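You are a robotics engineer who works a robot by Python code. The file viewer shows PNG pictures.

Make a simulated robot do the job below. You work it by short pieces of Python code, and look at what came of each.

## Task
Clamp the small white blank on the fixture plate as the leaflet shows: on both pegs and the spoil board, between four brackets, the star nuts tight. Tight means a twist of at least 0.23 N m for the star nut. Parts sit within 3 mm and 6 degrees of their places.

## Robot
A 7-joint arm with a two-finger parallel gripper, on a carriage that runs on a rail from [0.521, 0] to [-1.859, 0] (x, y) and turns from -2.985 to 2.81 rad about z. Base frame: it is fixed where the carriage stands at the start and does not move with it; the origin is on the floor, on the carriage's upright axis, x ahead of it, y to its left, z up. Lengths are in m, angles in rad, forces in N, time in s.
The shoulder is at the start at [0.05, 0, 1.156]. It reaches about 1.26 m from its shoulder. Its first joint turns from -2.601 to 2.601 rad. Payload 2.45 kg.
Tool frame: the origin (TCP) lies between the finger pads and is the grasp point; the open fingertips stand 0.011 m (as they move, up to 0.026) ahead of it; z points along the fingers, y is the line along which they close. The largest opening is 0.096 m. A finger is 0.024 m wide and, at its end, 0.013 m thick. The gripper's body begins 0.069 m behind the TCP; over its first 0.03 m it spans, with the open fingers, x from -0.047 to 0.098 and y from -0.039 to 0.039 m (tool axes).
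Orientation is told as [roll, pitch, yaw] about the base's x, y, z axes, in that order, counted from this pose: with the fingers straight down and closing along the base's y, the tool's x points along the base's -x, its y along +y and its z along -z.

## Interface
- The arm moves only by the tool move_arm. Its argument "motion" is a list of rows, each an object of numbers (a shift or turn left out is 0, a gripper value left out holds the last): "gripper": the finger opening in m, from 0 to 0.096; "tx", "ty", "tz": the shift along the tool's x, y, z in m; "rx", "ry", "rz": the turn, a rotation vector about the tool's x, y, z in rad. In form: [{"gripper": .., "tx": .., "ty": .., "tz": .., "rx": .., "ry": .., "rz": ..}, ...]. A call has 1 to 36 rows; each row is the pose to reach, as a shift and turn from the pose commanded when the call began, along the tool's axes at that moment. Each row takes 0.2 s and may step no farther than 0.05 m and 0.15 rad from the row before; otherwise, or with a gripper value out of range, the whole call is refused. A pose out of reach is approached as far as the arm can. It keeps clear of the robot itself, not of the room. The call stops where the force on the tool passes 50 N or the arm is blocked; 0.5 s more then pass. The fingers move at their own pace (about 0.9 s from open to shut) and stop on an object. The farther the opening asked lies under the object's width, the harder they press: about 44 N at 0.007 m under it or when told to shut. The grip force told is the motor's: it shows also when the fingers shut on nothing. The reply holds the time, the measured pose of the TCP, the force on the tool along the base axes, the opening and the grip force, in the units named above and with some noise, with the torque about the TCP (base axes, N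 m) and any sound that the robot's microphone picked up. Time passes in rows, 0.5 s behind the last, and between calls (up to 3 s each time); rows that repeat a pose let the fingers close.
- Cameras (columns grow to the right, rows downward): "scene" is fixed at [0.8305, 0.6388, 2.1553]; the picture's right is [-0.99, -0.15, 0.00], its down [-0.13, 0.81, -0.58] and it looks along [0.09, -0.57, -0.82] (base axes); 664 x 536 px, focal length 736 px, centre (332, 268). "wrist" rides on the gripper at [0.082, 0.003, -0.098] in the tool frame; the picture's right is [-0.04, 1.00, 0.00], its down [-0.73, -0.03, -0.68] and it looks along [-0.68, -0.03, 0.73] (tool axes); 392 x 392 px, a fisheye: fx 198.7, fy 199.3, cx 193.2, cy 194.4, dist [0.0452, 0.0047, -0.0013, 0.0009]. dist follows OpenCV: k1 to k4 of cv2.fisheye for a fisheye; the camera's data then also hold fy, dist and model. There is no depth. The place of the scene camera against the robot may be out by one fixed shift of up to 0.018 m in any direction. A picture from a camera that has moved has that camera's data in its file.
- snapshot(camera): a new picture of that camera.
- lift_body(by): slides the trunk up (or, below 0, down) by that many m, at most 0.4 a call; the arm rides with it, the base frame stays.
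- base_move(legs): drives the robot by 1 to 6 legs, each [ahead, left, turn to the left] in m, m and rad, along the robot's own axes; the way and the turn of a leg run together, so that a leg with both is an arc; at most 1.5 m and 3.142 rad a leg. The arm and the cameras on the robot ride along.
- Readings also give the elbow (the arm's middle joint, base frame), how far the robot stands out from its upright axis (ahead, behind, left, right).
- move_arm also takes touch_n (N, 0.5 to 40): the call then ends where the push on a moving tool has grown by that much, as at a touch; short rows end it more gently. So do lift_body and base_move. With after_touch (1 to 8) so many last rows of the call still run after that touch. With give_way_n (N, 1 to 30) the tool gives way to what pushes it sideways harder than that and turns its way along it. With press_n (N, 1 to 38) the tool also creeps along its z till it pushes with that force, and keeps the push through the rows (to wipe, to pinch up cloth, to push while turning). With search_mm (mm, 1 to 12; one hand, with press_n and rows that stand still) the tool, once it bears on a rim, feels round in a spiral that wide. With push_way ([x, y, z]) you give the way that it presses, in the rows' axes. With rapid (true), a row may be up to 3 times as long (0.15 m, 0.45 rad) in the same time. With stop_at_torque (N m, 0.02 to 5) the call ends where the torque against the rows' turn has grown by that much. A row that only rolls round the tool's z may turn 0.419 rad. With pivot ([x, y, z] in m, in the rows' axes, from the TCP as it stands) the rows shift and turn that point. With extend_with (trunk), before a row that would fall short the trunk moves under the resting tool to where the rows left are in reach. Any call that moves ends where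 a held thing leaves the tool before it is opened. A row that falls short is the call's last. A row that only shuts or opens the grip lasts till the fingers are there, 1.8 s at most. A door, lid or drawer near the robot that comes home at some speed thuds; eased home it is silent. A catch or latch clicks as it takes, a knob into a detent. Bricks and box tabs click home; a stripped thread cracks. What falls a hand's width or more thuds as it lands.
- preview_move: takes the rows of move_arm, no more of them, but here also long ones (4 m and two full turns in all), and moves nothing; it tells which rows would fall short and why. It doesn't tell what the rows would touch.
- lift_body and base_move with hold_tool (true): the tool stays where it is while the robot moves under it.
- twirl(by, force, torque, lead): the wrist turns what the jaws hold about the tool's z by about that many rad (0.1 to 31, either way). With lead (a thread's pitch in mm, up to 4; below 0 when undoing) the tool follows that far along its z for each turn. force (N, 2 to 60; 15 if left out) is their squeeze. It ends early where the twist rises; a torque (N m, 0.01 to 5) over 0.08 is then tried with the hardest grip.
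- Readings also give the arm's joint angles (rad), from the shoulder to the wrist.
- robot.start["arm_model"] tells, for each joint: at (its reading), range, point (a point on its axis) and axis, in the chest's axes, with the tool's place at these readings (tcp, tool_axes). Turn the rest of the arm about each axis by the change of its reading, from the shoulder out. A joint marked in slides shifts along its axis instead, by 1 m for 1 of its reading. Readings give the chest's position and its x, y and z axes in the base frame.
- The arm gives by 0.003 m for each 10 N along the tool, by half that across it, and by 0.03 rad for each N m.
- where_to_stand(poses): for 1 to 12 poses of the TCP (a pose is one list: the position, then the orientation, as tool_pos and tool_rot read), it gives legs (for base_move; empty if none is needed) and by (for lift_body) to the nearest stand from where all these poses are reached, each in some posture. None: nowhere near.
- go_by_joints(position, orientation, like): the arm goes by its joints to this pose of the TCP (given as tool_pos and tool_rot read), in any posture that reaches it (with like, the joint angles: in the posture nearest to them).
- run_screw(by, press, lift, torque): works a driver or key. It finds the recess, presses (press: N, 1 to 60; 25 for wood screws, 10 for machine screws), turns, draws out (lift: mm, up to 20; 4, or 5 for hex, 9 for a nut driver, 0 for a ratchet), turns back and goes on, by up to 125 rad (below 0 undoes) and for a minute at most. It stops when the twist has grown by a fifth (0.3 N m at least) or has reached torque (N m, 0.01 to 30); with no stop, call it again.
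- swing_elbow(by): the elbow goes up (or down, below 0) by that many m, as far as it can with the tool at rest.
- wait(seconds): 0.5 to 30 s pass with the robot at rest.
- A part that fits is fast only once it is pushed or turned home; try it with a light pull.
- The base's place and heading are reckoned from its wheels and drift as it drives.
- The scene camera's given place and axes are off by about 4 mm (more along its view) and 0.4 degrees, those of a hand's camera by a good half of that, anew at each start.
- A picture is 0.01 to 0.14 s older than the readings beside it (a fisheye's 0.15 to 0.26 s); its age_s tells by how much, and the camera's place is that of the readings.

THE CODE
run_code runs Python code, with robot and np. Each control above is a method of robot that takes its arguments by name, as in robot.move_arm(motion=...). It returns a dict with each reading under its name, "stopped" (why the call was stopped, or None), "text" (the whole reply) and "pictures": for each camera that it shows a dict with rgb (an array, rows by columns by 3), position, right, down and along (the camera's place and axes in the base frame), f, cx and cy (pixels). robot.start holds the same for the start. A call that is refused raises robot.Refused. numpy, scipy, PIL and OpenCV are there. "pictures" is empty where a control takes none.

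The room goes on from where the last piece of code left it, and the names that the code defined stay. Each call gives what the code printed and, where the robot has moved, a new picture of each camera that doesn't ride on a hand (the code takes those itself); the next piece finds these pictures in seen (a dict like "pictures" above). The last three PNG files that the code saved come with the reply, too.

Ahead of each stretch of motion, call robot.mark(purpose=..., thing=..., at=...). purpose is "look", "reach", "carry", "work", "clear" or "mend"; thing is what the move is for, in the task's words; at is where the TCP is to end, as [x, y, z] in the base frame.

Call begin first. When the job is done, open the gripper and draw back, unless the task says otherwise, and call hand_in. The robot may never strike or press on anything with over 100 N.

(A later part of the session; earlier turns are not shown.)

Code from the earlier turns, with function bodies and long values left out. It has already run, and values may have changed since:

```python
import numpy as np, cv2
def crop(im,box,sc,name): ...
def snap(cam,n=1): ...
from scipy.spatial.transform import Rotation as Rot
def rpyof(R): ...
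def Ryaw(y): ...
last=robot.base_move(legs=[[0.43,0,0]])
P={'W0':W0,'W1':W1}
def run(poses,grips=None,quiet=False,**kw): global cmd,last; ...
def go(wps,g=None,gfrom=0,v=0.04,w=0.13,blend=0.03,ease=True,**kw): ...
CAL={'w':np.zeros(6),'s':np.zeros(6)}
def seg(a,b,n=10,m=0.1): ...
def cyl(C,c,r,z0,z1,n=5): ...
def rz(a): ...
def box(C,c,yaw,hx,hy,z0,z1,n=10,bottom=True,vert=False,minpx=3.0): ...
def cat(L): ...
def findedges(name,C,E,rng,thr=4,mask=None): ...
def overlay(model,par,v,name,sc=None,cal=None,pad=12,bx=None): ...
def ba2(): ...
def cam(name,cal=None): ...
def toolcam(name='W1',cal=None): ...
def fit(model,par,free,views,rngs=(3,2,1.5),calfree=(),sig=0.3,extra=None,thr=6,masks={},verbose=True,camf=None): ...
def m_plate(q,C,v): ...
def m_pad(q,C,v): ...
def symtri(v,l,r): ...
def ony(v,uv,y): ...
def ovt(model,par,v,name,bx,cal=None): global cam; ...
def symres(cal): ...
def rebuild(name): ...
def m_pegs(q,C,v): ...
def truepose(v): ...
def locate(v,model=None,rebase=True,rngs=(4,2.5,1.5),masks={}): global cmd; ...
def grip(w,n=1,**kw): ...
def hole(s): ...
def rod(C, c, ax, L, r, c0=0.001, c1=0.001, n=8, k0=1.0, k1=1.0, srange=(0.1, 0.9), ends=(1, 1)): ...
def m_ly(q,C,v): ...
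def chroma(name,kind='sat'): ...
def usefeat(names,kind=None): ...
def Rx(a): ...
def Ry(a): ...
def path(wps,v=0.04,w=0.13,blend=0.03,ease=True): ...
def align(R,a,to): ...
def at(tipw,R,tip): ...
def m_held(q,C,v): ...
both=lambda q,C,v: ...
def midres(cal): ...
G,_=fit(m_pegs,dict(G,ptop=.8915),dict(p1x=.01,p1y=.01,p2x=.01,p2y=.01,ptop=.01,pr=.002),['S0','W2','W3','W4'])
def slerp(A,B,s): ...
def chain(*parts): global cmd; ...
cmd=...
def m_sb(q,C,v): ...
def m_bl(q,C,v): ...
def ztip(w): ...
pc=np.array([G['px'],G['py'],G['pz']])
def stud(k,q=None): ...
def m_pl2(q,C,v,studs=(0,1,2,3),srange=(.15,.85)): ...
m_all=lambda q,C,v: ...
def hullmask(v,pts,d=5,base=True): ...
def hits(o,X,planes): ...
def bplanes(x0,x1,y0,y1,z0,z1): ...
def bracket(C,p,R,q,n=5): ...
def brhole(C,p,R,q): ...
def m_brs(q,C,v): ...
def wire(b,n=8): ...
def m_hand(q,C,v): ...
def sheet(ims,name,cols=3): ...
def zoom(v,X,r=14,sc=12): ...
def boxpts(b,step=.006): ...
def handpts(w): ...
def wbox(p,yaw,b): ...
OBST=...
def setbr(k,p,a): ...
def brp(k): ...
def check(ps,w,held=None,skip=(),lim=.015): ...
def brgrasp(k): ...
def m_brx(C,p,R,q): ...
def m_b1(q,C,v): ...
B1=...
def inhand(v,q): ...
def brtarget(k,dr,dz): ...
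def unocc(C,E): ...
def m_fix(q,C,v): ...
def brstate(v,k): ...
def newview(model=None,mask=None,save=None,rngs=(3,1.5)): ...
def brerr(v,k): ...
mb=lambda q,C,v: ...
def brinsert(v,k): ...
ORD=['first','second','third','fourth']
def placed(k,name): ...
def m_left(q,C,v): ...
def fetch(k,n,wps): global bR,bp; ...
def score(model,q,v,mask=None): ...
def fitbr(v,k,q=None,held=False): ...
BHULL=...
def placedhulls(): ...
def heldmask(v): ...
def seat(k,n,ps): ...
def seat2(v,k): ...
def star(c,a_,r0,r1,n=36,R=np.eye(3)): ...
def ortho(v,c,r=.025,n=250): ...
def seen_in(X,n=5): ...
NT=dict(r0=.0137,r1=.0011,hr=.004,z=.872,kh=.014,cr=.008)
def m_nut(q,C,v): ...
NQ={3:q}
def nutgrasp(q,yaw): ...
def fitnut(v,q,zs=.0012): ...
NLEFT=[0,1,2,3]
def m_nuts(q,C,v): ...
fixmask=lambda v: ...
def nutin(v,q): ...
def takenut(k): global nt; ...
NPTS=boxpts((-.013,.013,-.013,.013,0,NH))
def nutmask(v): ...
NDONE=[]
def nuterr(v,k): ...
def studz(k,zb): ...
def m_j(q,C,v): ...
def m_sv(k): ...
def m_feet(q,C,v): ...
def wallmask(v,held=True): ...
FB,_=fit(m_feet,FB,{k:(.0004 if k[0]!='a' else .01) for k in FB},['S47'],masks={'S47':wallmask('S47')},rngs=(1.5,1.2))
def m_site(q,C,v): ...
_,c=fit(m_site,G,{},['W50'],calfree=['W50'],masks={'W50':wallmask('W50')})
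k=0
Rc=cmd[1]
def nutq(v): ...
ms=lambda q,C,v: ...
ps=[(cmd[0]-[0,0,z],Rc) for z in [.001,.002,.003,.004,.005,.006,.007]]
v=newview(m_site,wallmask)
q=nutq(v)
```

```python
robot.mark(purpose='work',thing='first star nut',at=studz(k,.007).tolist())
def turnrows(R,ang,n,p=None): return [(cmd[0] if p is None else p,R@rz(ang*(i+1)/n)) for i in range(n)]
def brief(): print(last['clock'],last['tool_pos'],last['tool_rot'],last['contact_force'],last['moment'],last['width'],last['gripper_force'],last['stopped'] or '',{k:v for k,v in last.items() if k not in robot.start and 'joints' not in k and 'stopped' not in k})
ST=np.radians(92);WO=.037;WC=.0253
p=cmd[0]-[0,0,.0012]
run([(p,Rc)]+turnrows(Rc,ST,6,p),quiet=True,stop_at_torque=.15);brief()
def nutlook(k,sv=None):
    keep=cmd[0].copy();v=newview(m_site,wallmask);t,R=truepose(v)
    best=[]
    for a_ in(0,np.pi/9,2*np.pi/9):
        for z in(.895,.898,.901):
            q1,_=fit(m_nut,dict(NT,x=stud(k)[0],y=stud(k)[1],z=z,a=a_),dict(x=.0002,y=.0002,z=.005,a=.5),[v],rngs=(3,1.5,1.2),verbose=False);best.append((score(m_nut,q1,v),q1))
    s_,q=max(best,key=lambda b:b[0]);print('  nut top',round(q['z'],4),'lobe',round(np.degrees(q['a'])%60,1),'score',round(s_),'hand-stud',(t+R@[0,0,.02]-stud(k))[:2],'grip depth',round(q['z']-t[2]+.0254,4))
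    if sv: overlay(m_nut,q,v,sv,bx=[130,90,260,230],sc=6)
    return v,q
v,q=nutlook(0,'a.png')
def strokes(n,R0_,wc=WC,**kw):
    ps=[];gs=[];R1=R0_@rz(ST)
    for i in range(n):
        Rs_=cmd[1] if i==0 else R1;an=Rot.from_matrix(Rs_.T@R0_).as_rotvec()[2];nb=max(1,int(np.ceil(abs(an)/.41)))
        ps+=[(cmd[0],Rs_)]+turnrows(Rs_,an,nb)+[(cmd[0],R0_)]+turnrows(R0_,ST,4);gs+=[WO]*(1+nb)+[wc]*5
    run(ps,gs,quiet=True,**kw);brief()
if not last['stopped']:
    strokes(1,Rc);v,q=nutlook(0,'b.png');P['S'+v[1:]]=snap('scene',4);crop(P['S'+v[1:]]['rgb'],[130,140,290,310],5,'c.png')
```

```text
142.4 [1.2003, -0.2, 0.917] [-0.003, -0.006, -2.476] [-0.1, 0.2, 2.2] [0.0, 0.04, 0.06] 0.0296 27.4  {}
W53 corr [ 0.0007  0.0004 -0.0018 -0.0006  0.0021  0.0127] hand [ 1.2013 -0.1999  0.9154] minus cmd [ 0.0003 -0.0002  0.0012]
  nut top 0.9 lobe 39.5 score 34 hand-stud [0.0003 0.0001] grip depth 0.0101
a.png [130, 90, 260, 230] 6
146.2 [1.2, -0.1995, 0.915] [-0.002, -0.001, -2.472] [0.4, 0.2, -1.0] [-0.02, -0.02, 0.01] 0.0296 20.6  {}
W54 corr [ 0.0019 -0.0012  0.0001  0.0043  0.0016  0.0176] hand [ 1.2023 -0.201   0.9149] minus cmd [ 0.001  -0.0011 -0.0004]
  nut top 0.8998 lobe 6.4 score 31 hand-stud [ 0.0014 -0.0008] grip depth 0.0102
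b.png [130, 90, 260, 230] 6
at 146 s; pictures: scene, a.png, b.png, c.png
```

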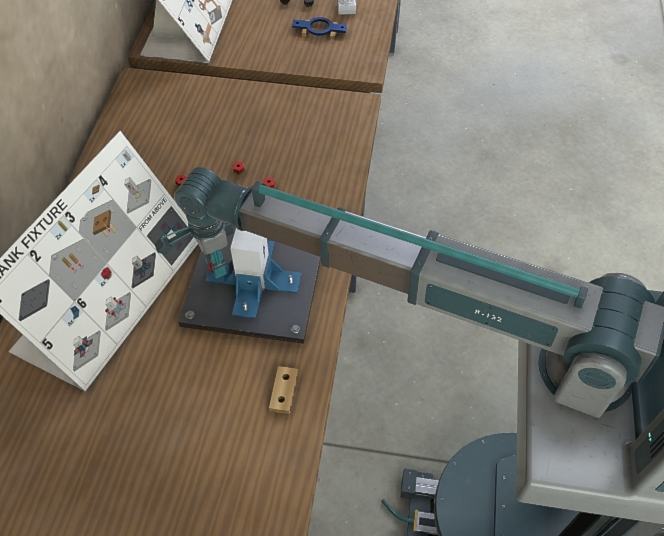

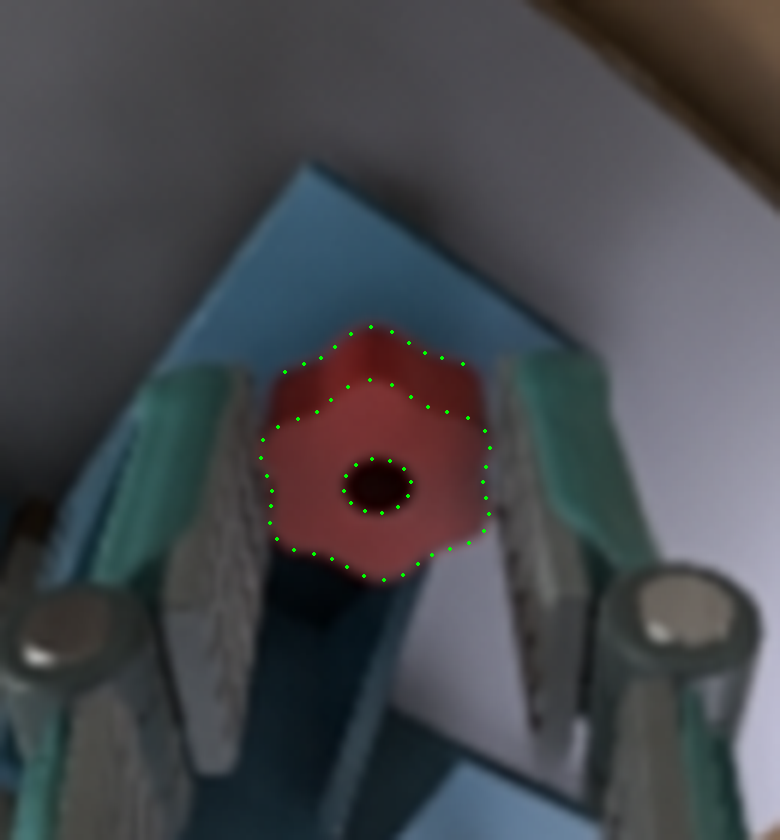

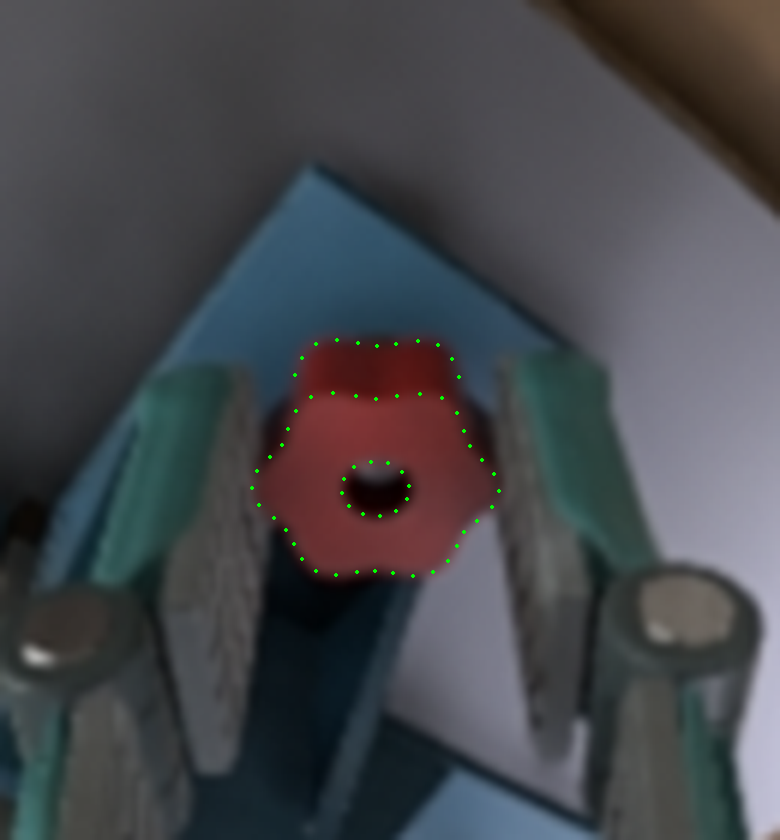

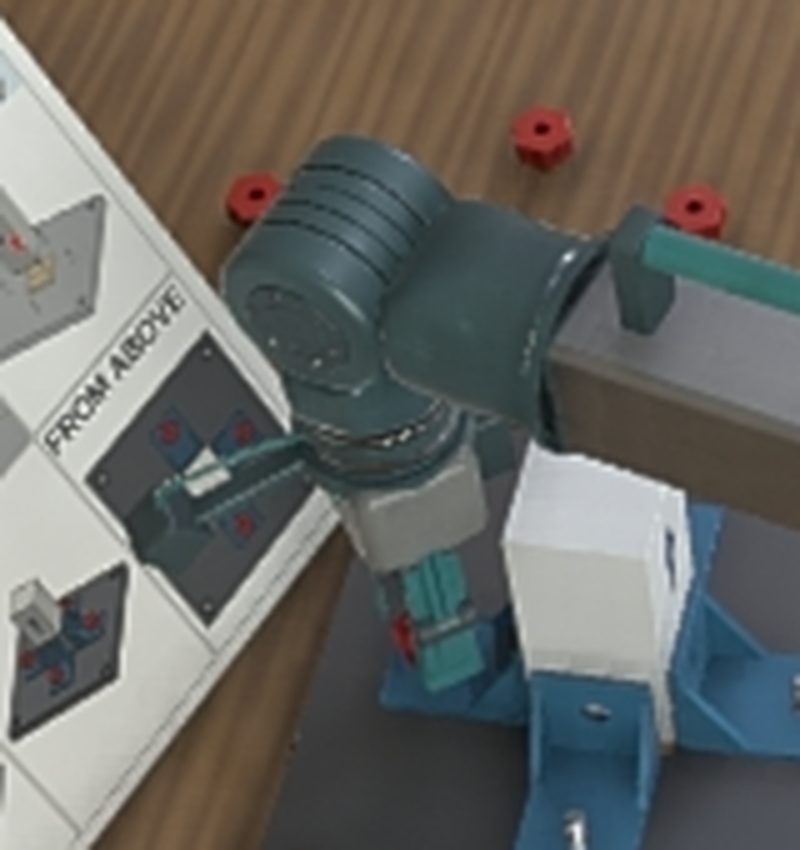

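```python
VS=np.r_[[.001]*3,.003,.003,.015]
strokes(3,Rc);v,q=nutlook(0,'b.png')
HB=[(-.024,.024,-.036,.036,-.105,-.075),(-.046,-.024,-.011,.011,-.11,-.08)]
P['S54']=P['S54']
def m_blk(q,C,v):
    t,R=truepose('W'+v[1:]);E=wire(HB[1],5);return np.c_[t+E[:,:3]@R.T,E[:,3:]@R.T,np.ones(len(E))]
sheet([overlay(m_blk,{},v,None,sc=9,pad=8) for v in['S1','S3','S7','S25','S26','S28','S54','S8']],'a.png',4)
```

```text
156.0 [1.2, -0.1996, 0.9145] [-0.004, -0.002, -2.475] [0.0, -0.2, -0.1] [0.01, -0.03, 0.04] 0.0296 21.1  {}
W55 corr [ 0.0017 -0.0001 -0.0004  0.      0.003   0.0182] hand [ 1.2019 -0.2002  0.914 ] minus cmd [-0.0004  0.0008 -0.0009]
  nut top 0.8982 lobe 44.9 score 32 hand-stud [ 0.001  -0.0001] grip depth 0.0096
b.png [130, 90, 260, 230] 6
at 156 s; pictures: scene, b.png, a.png
```

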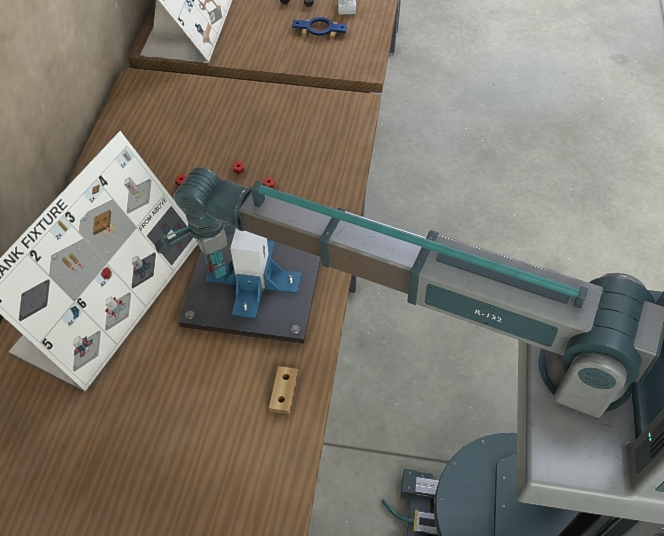

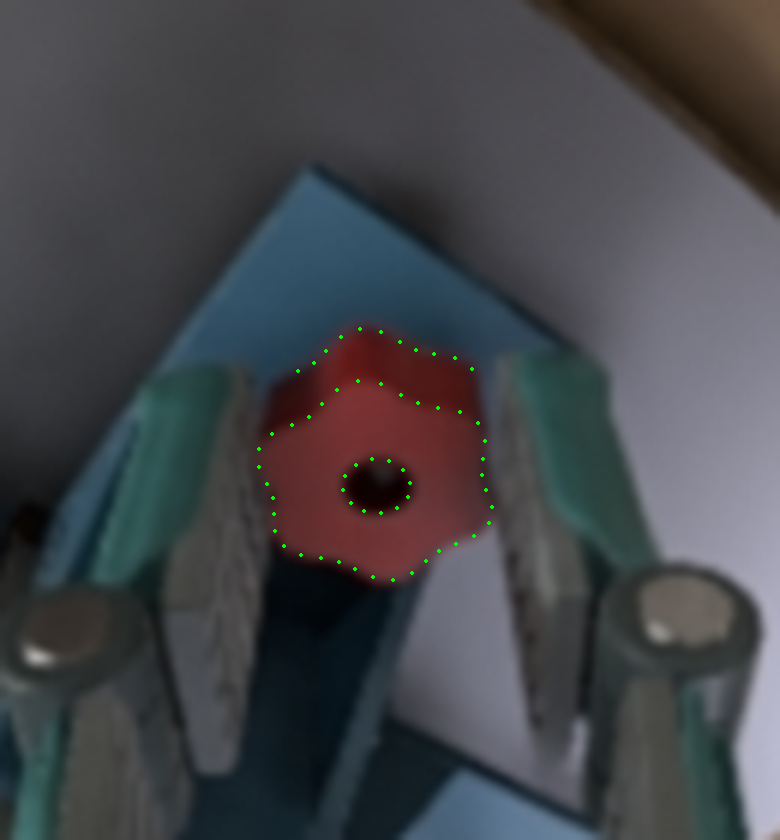

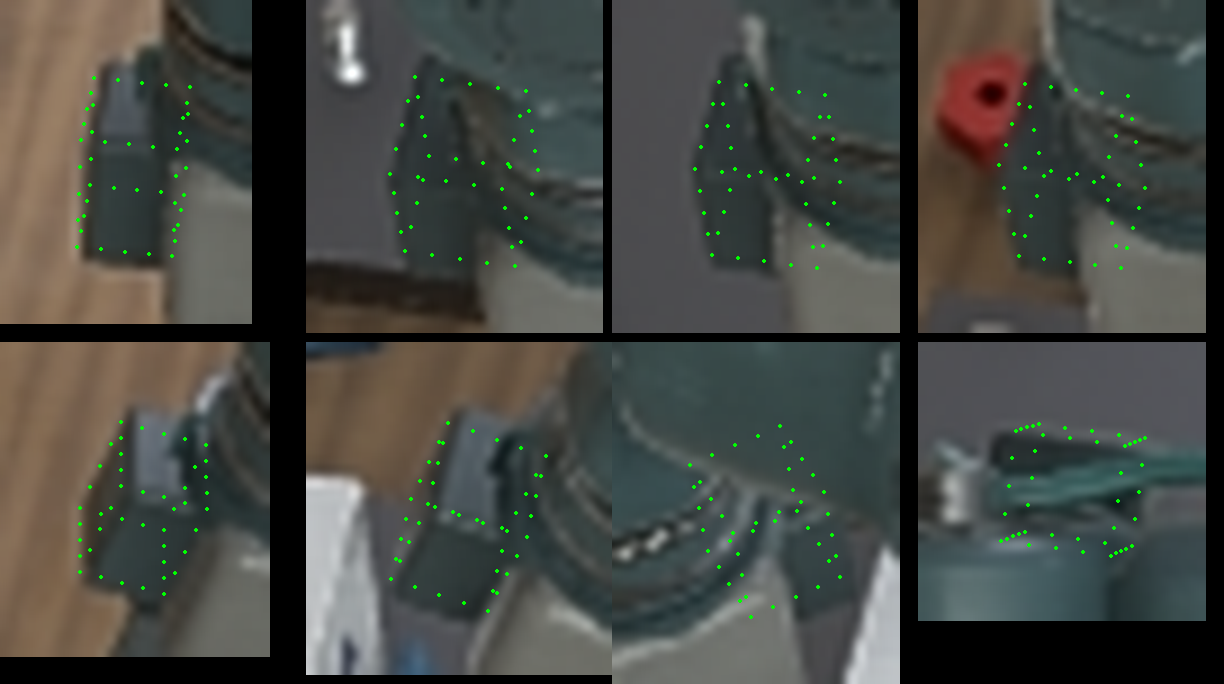

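```python
strokes(3,Rc);v,q=nutlook(0,'b.png')
```

```text
165.8 [1.1997, -0.1998, 0.9148] [-0.002, -0.006, -2.473] [-1.4, 0.8, -0.1] [0.01, 0.01, 0.02] 0.0296 20.6  {}
W56 corr [ 0.0018 -0.0006 -0.0004  0.0021  0.0022  0.0141] hand [ 1.2018 -0.2007  0.9145] minus cmd [-0.0001 -0.0005  0.0005]
  nut top 0.8975 lobe 14.5 score 31 hand-stud [ 0.0009 -0.0006] grip depth 0.0085
b.png [130, 90, 260, 230] 6
at 166 s; pictures: scene, b.png
```

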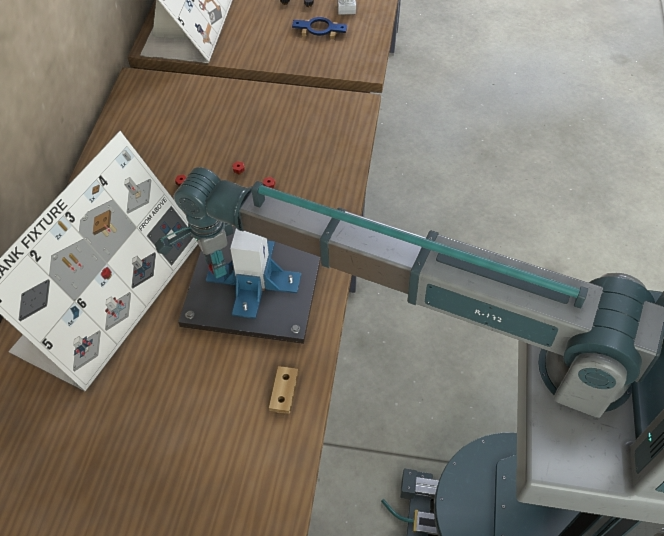

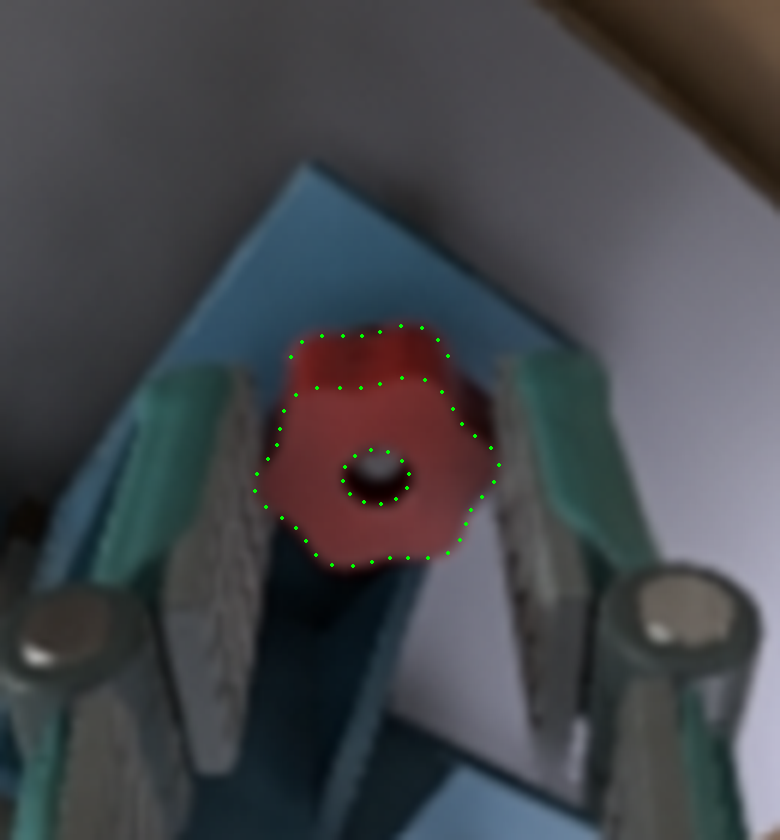

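```python
strokes(3,Rc)
def back(R0_,opened=False):
    an=Rot.from_matrix(cmd[1].T@R0_).as_rotvec()[2];nb=max(1,int(np.ceil(abs(an)/.41)))
    ps=([] if opened else [(cmd[0],cmd[1])])+turnrows(cmd[1],an,nb);run(ps,[None if opened else WO]*len(ps),quiet=True);brief()
back(Rc@rz(ST/2))
last=robot.twirl(by=0.78,force=15,torque=0.33,lead=1.25);print(last['text'])
cmd[1]=Ryaw(last['tool_rot'][2]-.004)
v,q=nutlook(0,'b.png')
```

```text
175.2 [1.1994, -0.1998, 0.9143] [-0.001, 0.0, -2.474] [-0.6, 0.8, 0.4] [0.01, -0.01, 0.05] 0.0288 15.6  {}
176.6 [1.2007, -0.1996, 0.9153] [-0.001, -0.001, -1.675] [-0.1, -0.1, 0.9] [-0.03, -0.03, -0.05] 0.0371 0.1  {}
clock: 180.2
tool_pos: [1.2008, -0.1996, 0.9153]
tool_rot: [0.002, -0.003, -2.456]
contact_force: [-0.8, 0.7, -0.1]
mean force: [-0.5, -0.01, -0.24]
moment: [0.04, 0.01, -0.01]
width: 0.0442
gripper_force: 0.0
joint angles: [0.267, 1.539, 0.145, 0.143, -0.002, -1.539, 2.185]
elbow: [1.1046, -0.1705, 1.134]
trunk travel left (down, up): [-0.661, 0.049]
robot x, y, heading: [0.4286, -0.0032, -0.001]
stands out: [0.864, 2.5, 0.295, 0.242]
chest position: [0.4297, -0.0002, 1.1562]
chest axes: [[1.0, -0.0032, 0.0], [0.0032, 1.0, 0.0], [0.0, 0.0, 1.0]]
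fingers rolled: 0.785
strokes: 1
W57 corr [ 0.0012 -0.0004 -0.0008  0.0023  0.0026  0.0038] hand [ 1.2019 -0.2003  0.9146] minus cmd [0.0001 0.0004 0.0001]
  nut top 0.8961 lobe 7.9 score 41 hand-stud [ 0.0011 -0.0002] grip depth 0.0069
b.png [130, 90, 260, 230] 6
at 180 s; pictures: scene, b.png
```

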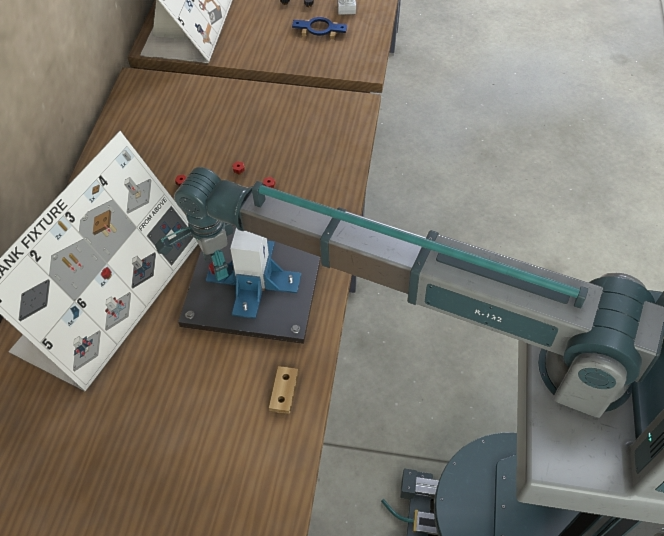

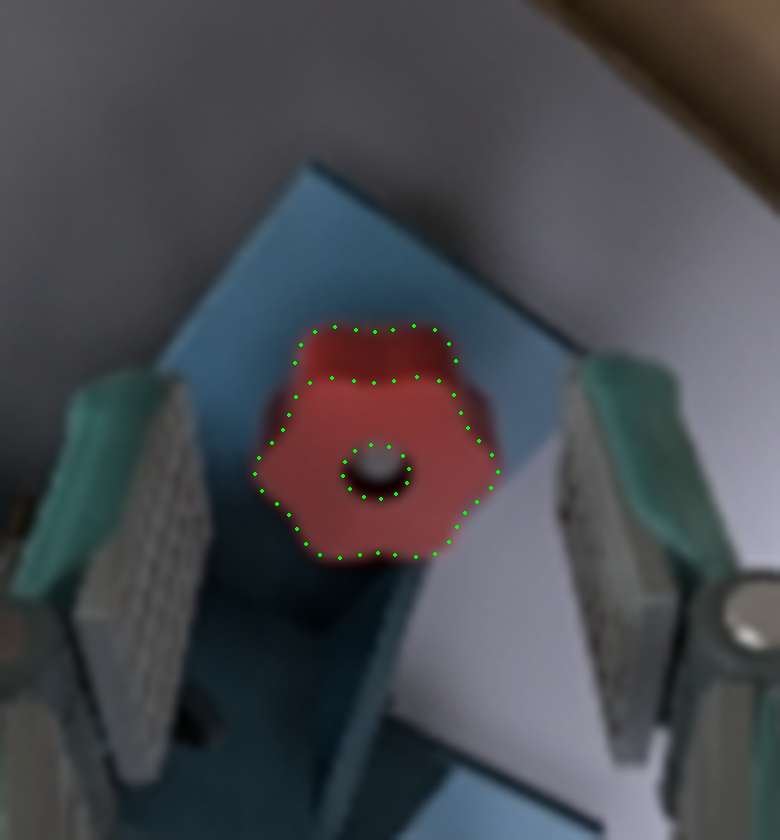

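```python
def back(R0_,opened=False,p=None):
    an=Rot.from_matrix(cmd[1].T@R0_).as_rotvec()[2];nb=max(1,int(np.ceil(abs(an)/.41)))
    ps=([] if opened else [(cmd[0],cmd[1])])+turnrows(cmd[1],an,nb);run(ps,[WO]*len(ps),quiet=True);brief()
def finish(R0_,nmax,torque=.33):
    global last
    for i in range(nmax):
        back(R0_,opened=last['width']>.034)
        if last['stopped']: return False
        last=robot.twirl(by=1.55,force=15,torque=torque,lead=1.25);brief()
        cmd[1]=Ryaw(last['tool_rot'][2]-.004)
        if last['stopped'] or abs(last['fingers rolled']-1.55)>.06 or last['text'].strip().split('\n')[-1][:8]!='strokes:': print(last['text']);return True
    return False
finish(Rc,5)
v,q=nutlook(0,'b.png')
```

```text
181.6 [1.2006, -0.2007, 0.9144] [-0.007, 0.002, -0.866] [0.2, 0.2, 0.0] [0.02, -0.04, -0.05] 0.0372 0.0  {}
186.6 [1.2008, -0.2007, 0.9142] [0.003, -0.008, -2.414] [0.6, 0.1, -0.4] [0.0, -0.05, -0.01] 0.0446 0.1  {'mean force': [0.26, -0.04, -0.07], 'fingers rolled': 1.553, 'strokes': 2}
188.0 [1.2008, -0.2006, 0.9142] [0.0, -0.002, -0.87] [0.0, 0.1, -0.7] [0.0, 0.01, 0.02] 0.0372 0.1  {}
193.0 [1.2007, -0.2008, 0.914] [0.0, -0.004, -2.42] [0.8, 0.1, -1.0] [-0.01, -0.02, 0.02] 0.0444 0.1  {'mean force': [-0.38, -0.05, 0.02], 'fingers rolled': 1.553, 'strokes': 2}
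194.4 [1.2007, -0.2007, 0.914] [0.0, -0.004, -0.871] [-0.6, -0.7, -0.1] [-0.03, 0.01, -0.04] 0.0373 0.1  {}
199.5 [1.1998, -0.1994, 0.9142] [0.003, -0.006, -2.42] [0.5, 0.4, 0.2] [-0.04, -0.01, 0.02] 0.0443 0.0  {'mean force': [0.06, -0.05, 0.09], 'fingers rolled': 1.553, 'strokes': 2}
200.9 [1.1998, -0.1993, 0.9143] [-0.001, -0.003, -0.865] [0.0, 0.2, -0.4] [-0.02, -0.01, 0.02] 0.0372 0.0  {}
206.1 [1.1998, -0.1993, 0.9141] [-0.001, -0.005, -2.42] [0.5, -0.4, -0.2] [-0.01, 0.01, 0.0] 0.0442 0.1  {'mean force': [-0.19, -0.26, 0.19], 'fingers rolled': 1.553, 'strokes': 2}
207.5 [1.1998, -0.1993, 0.9141] [-0.001, -0.004, -0.868] [0.2, -0.1, 0.2] [0.0, 0.01, -0.02] 0.0371 0.1  {}
212.5 [1.1998, -0.1993, 0.9138] [-0.002, -0.001, -2.417] [0.6, 0.3, -0.6] [0.01, 0.01, -0.01] 0.0438 0.0  {'mean force': [0.16, 0.24, -0.05], 'fingers rolled': 1.553, 'strokes': 2}
W58 corr [ 0.0018 -0.0005 -0.0009  0.0016  0.0022  0.003 ] hand [ 1.2019 -0.2003  0.9127] minus cmd [-0.     -0.0001 -0.0019]
  nut top 0.8949 lobe 53.9 score 38 hand-stud [ 0.0011 -0.0002] grip depth 0.0076
b.png [130, 90, 260, 230] 6
at 213 s; pictures: scene, b.png
```

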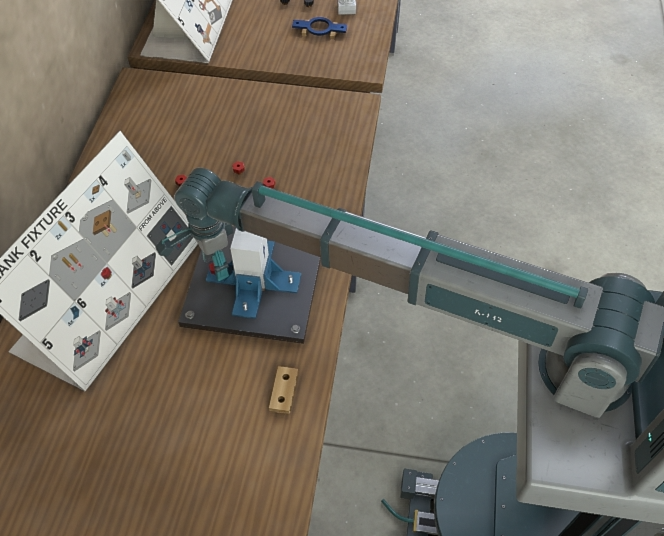

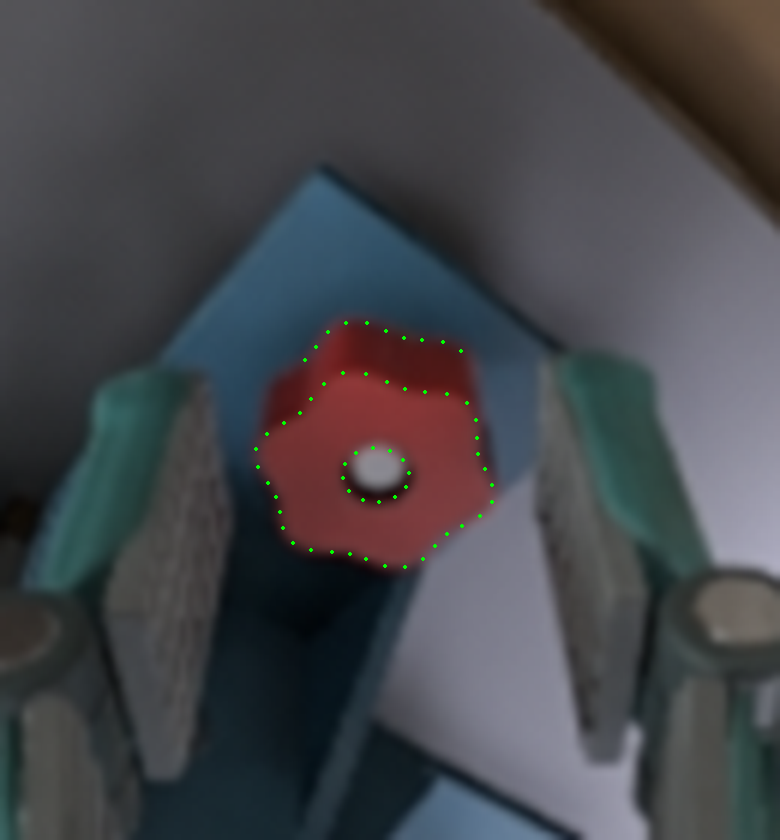

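```python
finish(Rc,4)
v,q=nutlook(0,'b.png')
```

```text
213.9 [1.1998, -0.1993, 0.9139] [0.001, -0.002, -0.869] [0.3, 0.2, 0.5] [0.0, 0.0, -0.04] 0.0366 0.0  {}
220.3 [1.1998, -0.1994, 0.9139] [0.002, -0.001, -0.944] [0.5, 0.2, -0.4] [0.02, 0.03, 0.02] 0.0436 0.1 the twist at the wrist rose to the torque asked for {'mean force': [-0.23, -0.06, 0.12], 'fingers rolled': 0.0, 'strokes': 2}
clock: 220.3
tool_pos: [1.1998, -0.1994, 0.9139]
tool_rot: [0.002, -0.001, -0.944]
contact_force: [0.5, 0.2, -0.4]
mean force: [-0.23, -0.06, 0.12]
moment: [0.02, 0.03, 0.02]
width: 0.0436
gripper_force: 0.1
joint angles: [0.267, 1.536, 0.143, 0.143, 0.0, -1.534, 0.672]
elbow: [1.1028, -0.1741, 1.1333]
trunk travel left (down, up): [-0.661, 0.049]
robot x, y, heading: [0.4286, -0.0032, -0.001]
stands out: [0.816, 2.5, 0.295, 0.244]
chest position: [0.4297, -0.0002, 1.1562]
chest axes: [[1.0, -0.0032, 0.0], [0.0032, 1.0, 0.0], [0.0, 0.0, 1.0]]
fingers rolled: 0.0
strokes: 2
stopped: the twist at the wrist rose to the torque asked for
W59 corr [ 0.0007 -0.0002 -0.0013 -0.0027  0.0019 -0.0029] hand [ 1.201  -0.1997  0.9124] minus cmd [-0.0009  0.0006 -0.0003]
  nut top 0.895 lobe 50.7 score 35 hand-stud [0.0002 0.0003] grip depth 0.008
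b.png [130, 90, 260, 230] 6
at 220 s; pictures: scene, b.png
```

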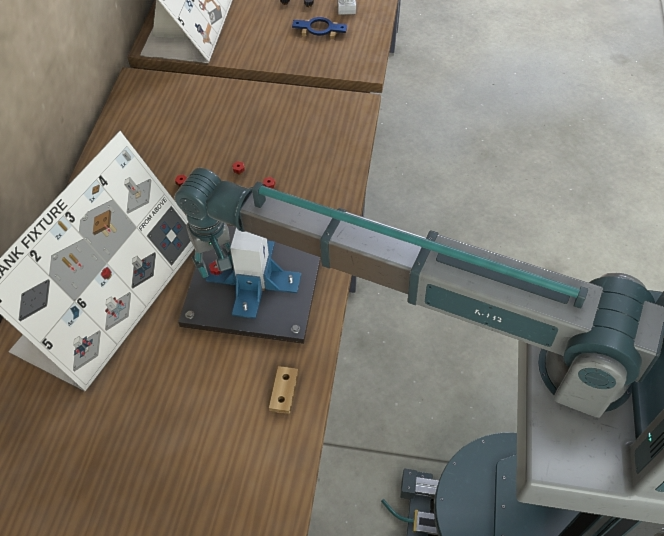

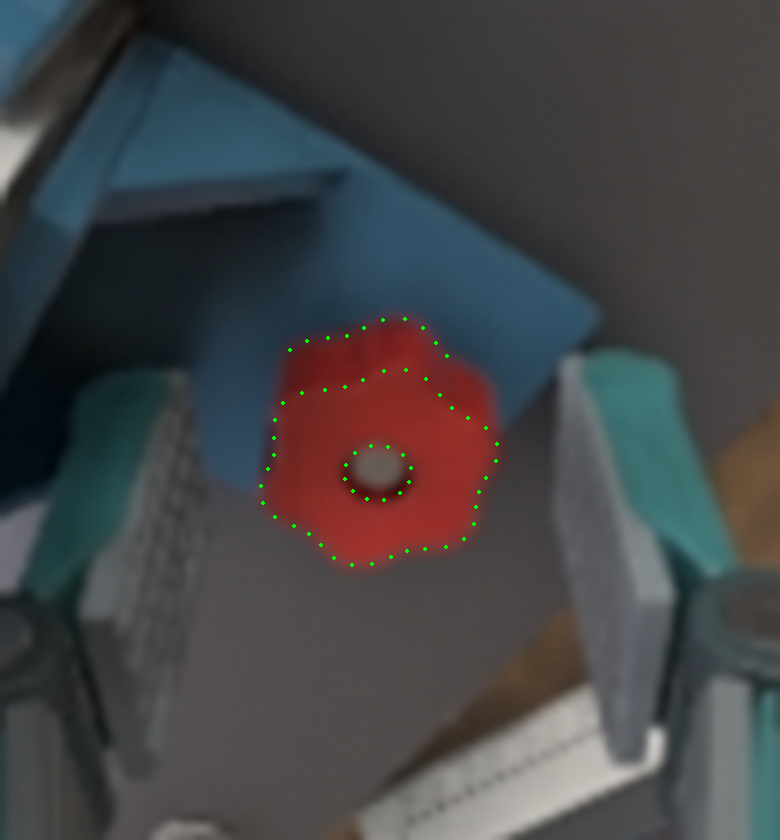

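```python
VS=np.r_[[.001]*3,.003,.003,.004]
def nextnut(kdone,j,yaw,n,mid=()):
    NDONE.append(kdone);OBST[f'done{kdone}']=wbox(stud(kdone),0,(-.014,.014,-.014,.014,0,.0255))
    pg,Rg=nutgrasp(NQ[j],yaw);out=rz(kdone*np.pi/2)[:,0]
    up=cmd[0]+[0,0,.05]+out*.004
    ps=path([(up,cmd[1])]+[(np.array(m[:3]),slerp(cmd[1],Rg,m[3])) for m in mid]+[(pg+[0,0,.06],Rg),(pg+[0,0,.022],Rg)],blend=.02,w=.145)
    if check(ps,last['width'],lim=.015)<.002: NDONE.remove(kdone);return False
    robot.mark(purpose='reach',thing=ORD[n]+' star nut',at=pg.tolist())
    run(ps)
    if last['stopped']: return False
    v=newview(m_nuts,fixmask,rngs=(4,2.5,1.5));q=fitnut(v,NQ[j],.0003);overlay(m_nuts,G,v,'a.png',2,bx=[0,0,392,392])
    if q['score']<25: return False
    NQ[j]=dict(q,z=NT['z']);cmd[1]=slerp(cmd[1],truepose(v)[1],.5);takenut(j);return .027<last['width']<.032
def takenut(k):
    global nt
    pg,Rg=nutgrasp(NQ[k],rpyof(cmd[1])[2])
    go([(pg-[0,0,.0005],Rg)],v=.014,g=.038,quiet=True)
    v=newview(m_nuts,fixmask);q=fitnut(v,NQ[k],.0003);o,da=nutin(v,q);print('before grip',o,da)
    d=cmd[1]@[o[0],o[1],0]*.7
    if np.linalg.norm(d)>.0004: run([(cmd[0]+d,cmd[1])]*2,[None,.0242])
    else: grip(.0242)
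    NLEFT.remove(k);del OBST[f'nut{k}']
    v=newview(m_nuts,fixmask);q=fitnut(v,q,.0003);nt,da=nutin(v,q);print('in hand',nt,da,rpyof(truepose(v)[1]));overlay(m_nut,q,v,'c.png')
ok=nextnut(0,0,-.6,1,[(1.24,-.26,.97,.1)])
if ok:
    k=2;Rn=Ryaw(np.radians(-37))
    ps=path([(cmd[0]+[0,0,.08],cmd[1]),(np.array([1.05,-.34,.97]),Rn),(studz(k,.06)+[-.022,-.04,0],Rn),(studz(k,.055)+[-.004,0,0],Rn),(studz(k,.030),Rn)],blend=.018,v=.038)
    check(ps,.03,nt+NPTS,lim=.025)
    keep=cmd;cmd=[stud(k)+[0,0,.0435],Rn];check(turnrows(Rn,ST,12),.038,lim=.02);cmd=keep
```

```text
13 rows; near: [(('finger+', 'leaflet'), -0.0029, 5), (('knuckle+', 'leaflet'), -0.0002, 6), (('finger-', 'done0'), 0.003, 0), (('finger+', 'done0'), 0.0039, 0), (('finger-', 'brDg-1'), 0.0043, 0), (('body', 'blank'), 0.0049, 0), (('knuckle-', 'blank'), 0.0063, 0), (('knuckle-', 'brDw'), 0.0089, 0), (('finger-', 'brDw'), 0.0106, 0), (('finger-', 'stud0'), 0.0122, 0), (('strut', 'blank'), 0.0132, 0), (('finger+', 'nut0'), 0.0136, 12), (('finger-', 'nut0'), 0.0136, 12), (('finger+', 'stud0'), 0.0139, 0), (('knuckle-', 'brCw'), 0.0139, 0)]
at 220 s; pictures: none, as the robot has not moved
```

```python
ok=nextnut(0,0,-.6,1,[(1.22,-.35,.965,.4)])
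if ok:
    k=2;Rn=Ryaw(np.radians(-37))
    ps=path([(cmd[0]+[0,0,.08],cmd[1]),(np.array([1.05,-.36,.97]),Rn),(studz(k,.06)+[-.022,-.04,0],Rn),(studz(k,.055)+[-.004,0,0],Rn),(studz(k,.030),Rn)],blend=.018,v=.038)
    check(ps,.03,nt+NPTS,lim=.025)
    keep=cmd;cmd=[stud(k)+[0,0,.0435],Rn];check(turnrows(Rn,ST,12),.038,lim=.02);cmd=keep
```

```text
13 rows; near: [(('finger-', 'done0'), 0.003, 0), (('finger+', 'done0'), 0.0039, 0), (('finger-', 'brDg-1'), 0.0046, 0), (('body', 'blank'), 0.0049, 0), (('knuckle-', 'blank'), 0.0063, 0), (('knuckle-', 'brDw'), 0.0093, 0), (('finger-', 'brDw'), 0.0106, 0), (('finger-', 'stud0'), 0.0121, 0), (('strut', 'blank'), 0.0132, 0), (('finger+', 'nut0'), 0.0136, 12), (('finger-', 'nut0'), 0.0136, 12), (('finger+', 'stud0'), 0.0139, 0), (('knuckle-', 'brCw'), 0.0139, 0)]
{'clock': 223.3, 'tool_pos': [1.3503, -0.4442, 0.9113], 'tool_rot': [-0.005, -0.003, -0.601], 'contact_force': [-0.2, -0.6, -0.2], 'moment': [0.01, 0.01, -0.01], 'width': 0.0436, 'gripper_force': 0.1, 'stopped': None}
{"joints allow a turn about the tool's z of": [2.793, -3.142]}
W60 corr [-0.0015 -0.0014  0.001  -0.0031  0.0016 -0.0079] hand [ 1.3488 -0.4459  0.9123] minus cmd [0.0016 0.0009 0.0029]
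W60 nut score 40 {'x': 1.3472, 'y': -0.4468, 'z': 0.8713, 'a': 0.4266}
a.png [0, 0, 392, 392] 2
W61 corr [-0.0009  0.0006  0.0006 -0.0038  0.0018 -0.0085] hand [ 1.3474 -0.4463  0.887 ] minus cmd [0.0002 0.0005 0.0001]
W61 nut score 40 {'x': 1.3472, 'y': -0.4468, 'z': 0.8713, 'a': 0.4164}
before grip [-0.0002 -0.0005  0.0157] -0.01207695533875952
{'clock': 225.3, 'tool_pos': [1.3481, -0.4474, 0.8862], 'tool_rot': [0.003, 0.003, -0.611], 'contact_force': [0.0, 0.9, -0.4], 'moment': [-0.02, 0.02, -0.02], 'width': 0.0296, 'gripper_force': 26.0, 'stopped': None}
{'mean force': [0.15, -0.14, 0.33], "joints allow a turn about the tool's z of": [2.793, -3.142]}
W62 corr [-0.0009  0.0018  0.0009 -0.0021  0.001  -0.0071] hand [ 1.3476 -0.4454  0.8871] minus cmd [0.0002 0.0009 0.0001]
W62 nut score 33 {'x': 1.348, 'y': -0.4457, 'z': 0.8716, 'a': 0.423}
in hand [-0.0006 -0.      0.0154] -0.006813613702968513 [-0.0001  0.0008 -0.6173]
c.png [161, 132, 223, 198] 10
19 rows; near: [(('held', 'table'), 0.0059, 0), (('held', 'stud2'), 0.006, 18), (('body', 'blank'), 0.0071, 18), (('block', 'blank'), 0.0094, 18), (('finger+', 'brAg-1'), 0.0151, 18), (('knuckle+', 'blank'), 0.0155, 18), (('finger+', 'table'), 0.017, 0), (('finger-', 'table'), 0.017, 0), (('finger+', 'stud2'), 0.017, 18), (('finger-', 'stud2'), 0.017, 18), (('held', 'brAg-1'), 0.0188, 18), (('finger+', 'brAw'), 0.019, 18), (('held', 'brAg1'), 0.019, 18), (('finger+', 'blank'), 0.0235, 18)]
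12 rows; near: [(('finger+', 'brAg-1'), 0.001, 4), (('finger+', 'brAg1'), 0.0013, 8), (('knuckle+', 'brAw'), 0.0036, 11), (('block', 'blank'), 0.0041, 0), (('body', 'blank'), 0.0042, 11), (('knuckle+', 'blank'), 0.0065, 9), (('strut', 'blank'), 0.0081, 11), (('finger+', 'stud2'), 0.0095, 0), (('finger-', 'stud2'), 0.0095, 0), (('finger+', 'brAw'), 0.0109, 9), (('cam', 'blank'), 0.0127, 11), (('knuckle+', 'brBw'), 0.0141, 1), (('knuckle+', 'brCw'), 0.0142, 6), (('finger+', 'brAf'), 0.0146, 11), (('finger-', 'brAf'), 0.0146, 11), (('finger+', 'blank'), 0.0154, 9), (('knuckle+', 'brBg1'), 0.0166, 7), (('knuckle+', 'brAg-1'), 0.0166, 8), (('knuckle+', 'brAg1'), 0.0166, 11), (('knuckle+', 'brCg-1'), 0.0166, 11), (('finger+', 'plate'), 0.0186, 11), (('finger-', 'plate'), 0.0186, 11)]
at 225 s; pictures: scene, a.png, c.png
```

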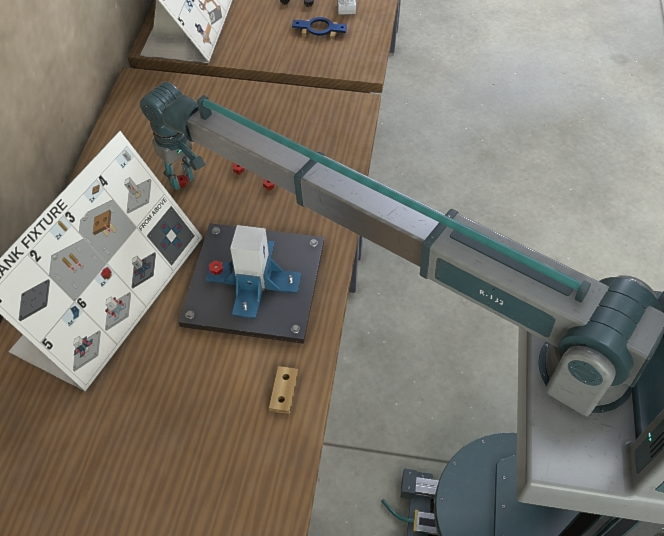

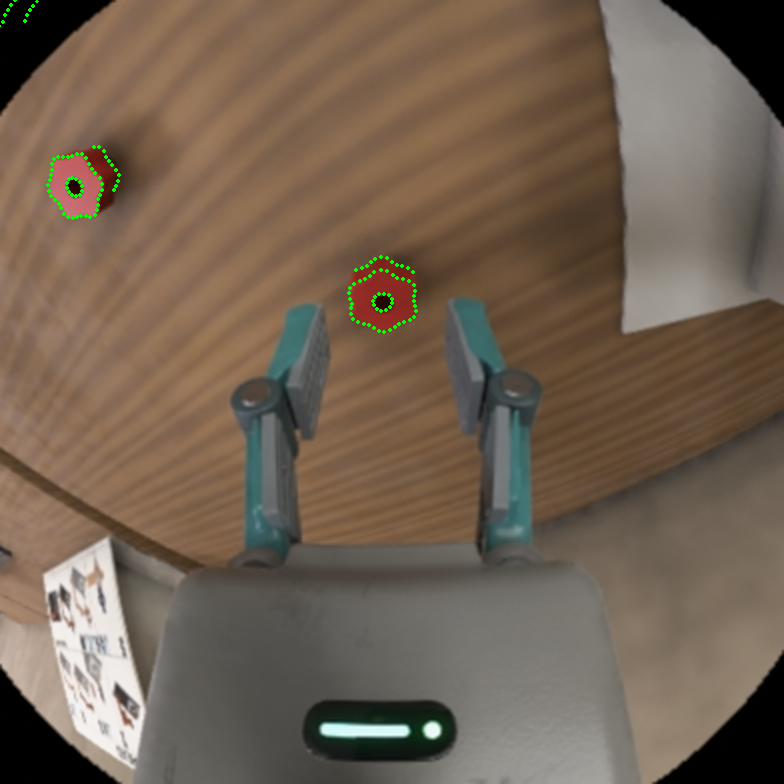

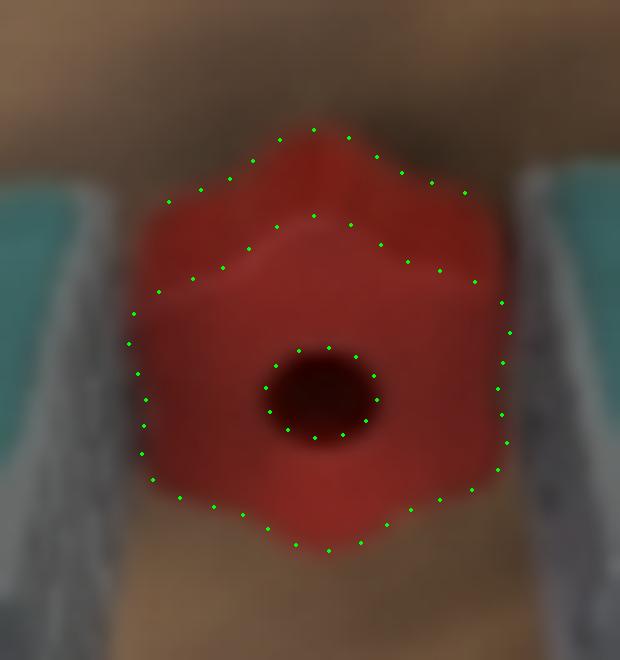

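```python
def putnut(k,n,ps):
    global Rc
    robot.mark(purpose='carry',thing=ORD[n]+' star nut',at=studz(k,.01).tolist())
    run(ps)
    if last['stopped']: return False
    v=newview(m_site,wallmask,rngs=(4,2.5,1.5));e=nuterr(v,k);print('err',e,rpyof(truepose(v)[1]));overlay(m_site,G,v,'a.png',2,bx=[0,0,392,392])
    q=nutq(v);q1=fitnut(v,q,.0003)
    if np.hypot(q1['x']-q['x'],q1['y']-q['y'])>.0008 or np.abs(e[:2]).max()>.003: return False
    Rc=cmd[1];c=CAL[v][:2];e[:2]-=.5*(c-np.clip(c,-.0008,.0008));e[:2]*=.8
    ps=[(cmd[0]-e+[0,0,z],Rc) for z in [.027,.0255,.024,.0225,.020,.017,.014,.012,.0105,.009,.008,.007,.006]]
    run(ps,touch_n=4);cmd[1]=Rc
    v=newview(m_site,wallmask);e=nuterr(v,k);print('err',e,rpyof(truepose(v)[1]));overlay(m_nut,nutq(v),v,'b.png',bx=[130,90,260,230],sc=5)
    return e[2]<.012
ok=putnut(2,1,ps);print(ok)
```

```text
{'clock': 229.5, 'tool_pos': [1.0386, -0.2038, 0.9344], 'tool_rot': [-0.001, 0.0, -0.637], 'contact_force': [1.1, -0.5, -0.8], 'moment': [0.0, 0.02, 0.05], 'width': 0.0296, 'gripper_force': 25.9, 'stopped': None}
{"joints allow a turn about the tool's z of": [2.618, -3.142]}
W63 corr [-0.0008 -0.0002  0.0004 -0.0006 -0.0015 -0.0005] hand [ 1.0381 -0.204   0.9353] minus cmd [-0.0026 -0.0041 -0.0007]
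err [-0.0021 -0.0046  0.0293] [-0.0011 -0.0017 -0.6382]
a.png [0, 0, 392, 392] 2
W63 nut score 28 {'x': 1.0388, 'y': -0.2046, 'z': 0.9199, 'a': -0.6481}
False
at 230 s; pictures: scene, a.png
```

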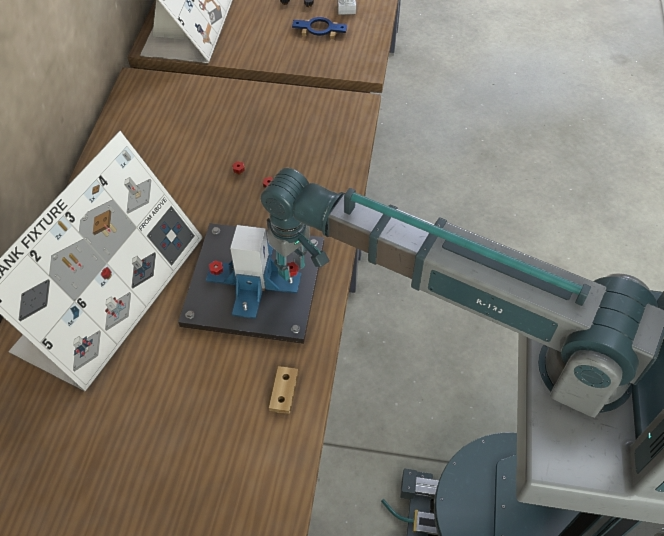

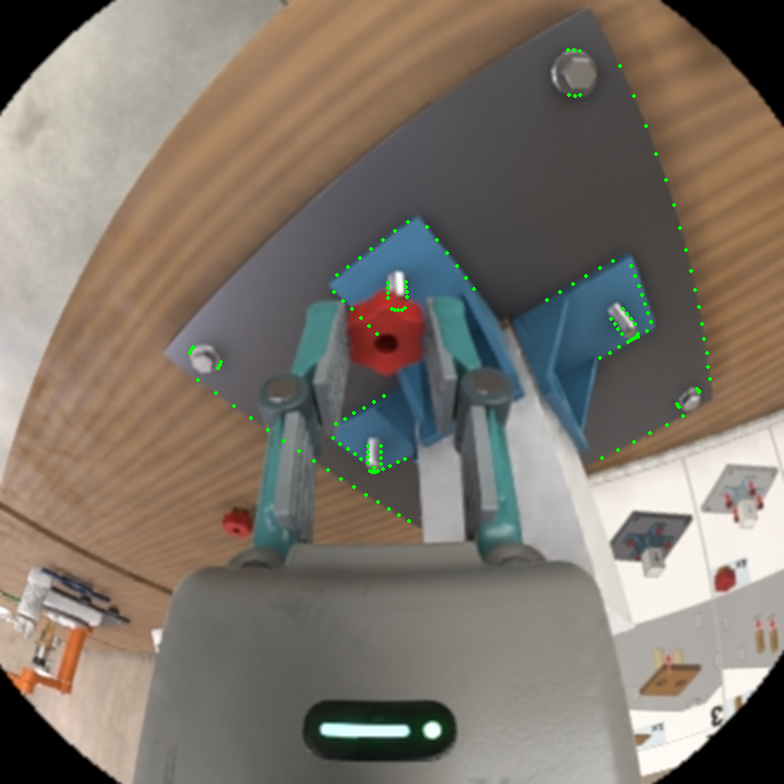

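```python
cmd[1]=rz(.010)@cmd[1]
def putnut2(v,k,Rn):
    global Rc
    e=nuterr(v,k)
    if np.abs(e[:2]).max()>.002:
        p=cmd[0]-e*[.85,.85,1]+[0,0,.028];run(path([(p,Rn)])+[(p,Rn)],quiet=True)
        v=newview(m_site,wallmask);e=nuterr(v,k);print('err',e)
        if np.abs(e[:2]).max()>.002: return False
    Rc=Rn;c=CAL[v][:2];e[:2]-=.5*(c-np.clip(c,-.0008,.0008));e[:2]*=.7
    ps=[(cmd[0]-e+[0,0,z],Rc) for z in [.0265,.0255,.024,.0225,.020,.017,.014,.012,.0105,.009,.008,.007,.006]]
    run(ps,touch_n=4);cmd[1]=Rc
    v=newview(m_site,wallmask);e=nuterr(v,k);print('err',e,rpyof(truepose(v)[1]));overlay(m_nut,nutq(v),v,'b.png',bx=[130,90,260,230],sc=5)
    return e[2]<.012
ok=putnut2('W63',2,Rn);print(ok)
```

```text
W64 corr [-0.0023 -0.0001 -0.001  -0.0013 -0.0008 -0.0008] hand [ 1.0392 -0.2003  0.9329] minus cmd [-0.0008 -0.0002 -0.0011]
err [-0.0011 -0.0009  0.0269]
{'clock': 233.2, 'tool_pos': [1.0408, -0.1993, 0.9173], 'tool_rot': [0.002, -0.001, -0.646], 'contact_force': [-0.1, -0.4, -0.5], 'moment': [0.05, -0.01, -0.02], 'width': 0.0296, 'gripper_force': 25.7, 'stopped': "stopped in row 11: the force on the tool changed by as much as was asked; the commanded pose now lies on the row's line, as far along as the tool got"}
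{"joints allow a turn about the tool's z of": [2.618, -3.316], 'stopped in row 11': "the force on the tool changed by as much as was asked; the commanded pose now lies on the row's line, as far along as the tool got"}
W65 corr [-0.0009  0.0002 -0.0011 -0.0033 -0.0007  0.0005] hand [ 1.0401 -0.1992  0.916 ] minus cmd [-0.0007  0.0001 -0.0013]
err [-0.0002  0.0002  0.01  ] [-0.0009 -0.0031 -0.6453]
b.png [130, 90, 260, 230] 5
True
at 233 s; pictures: scene, b.png
```

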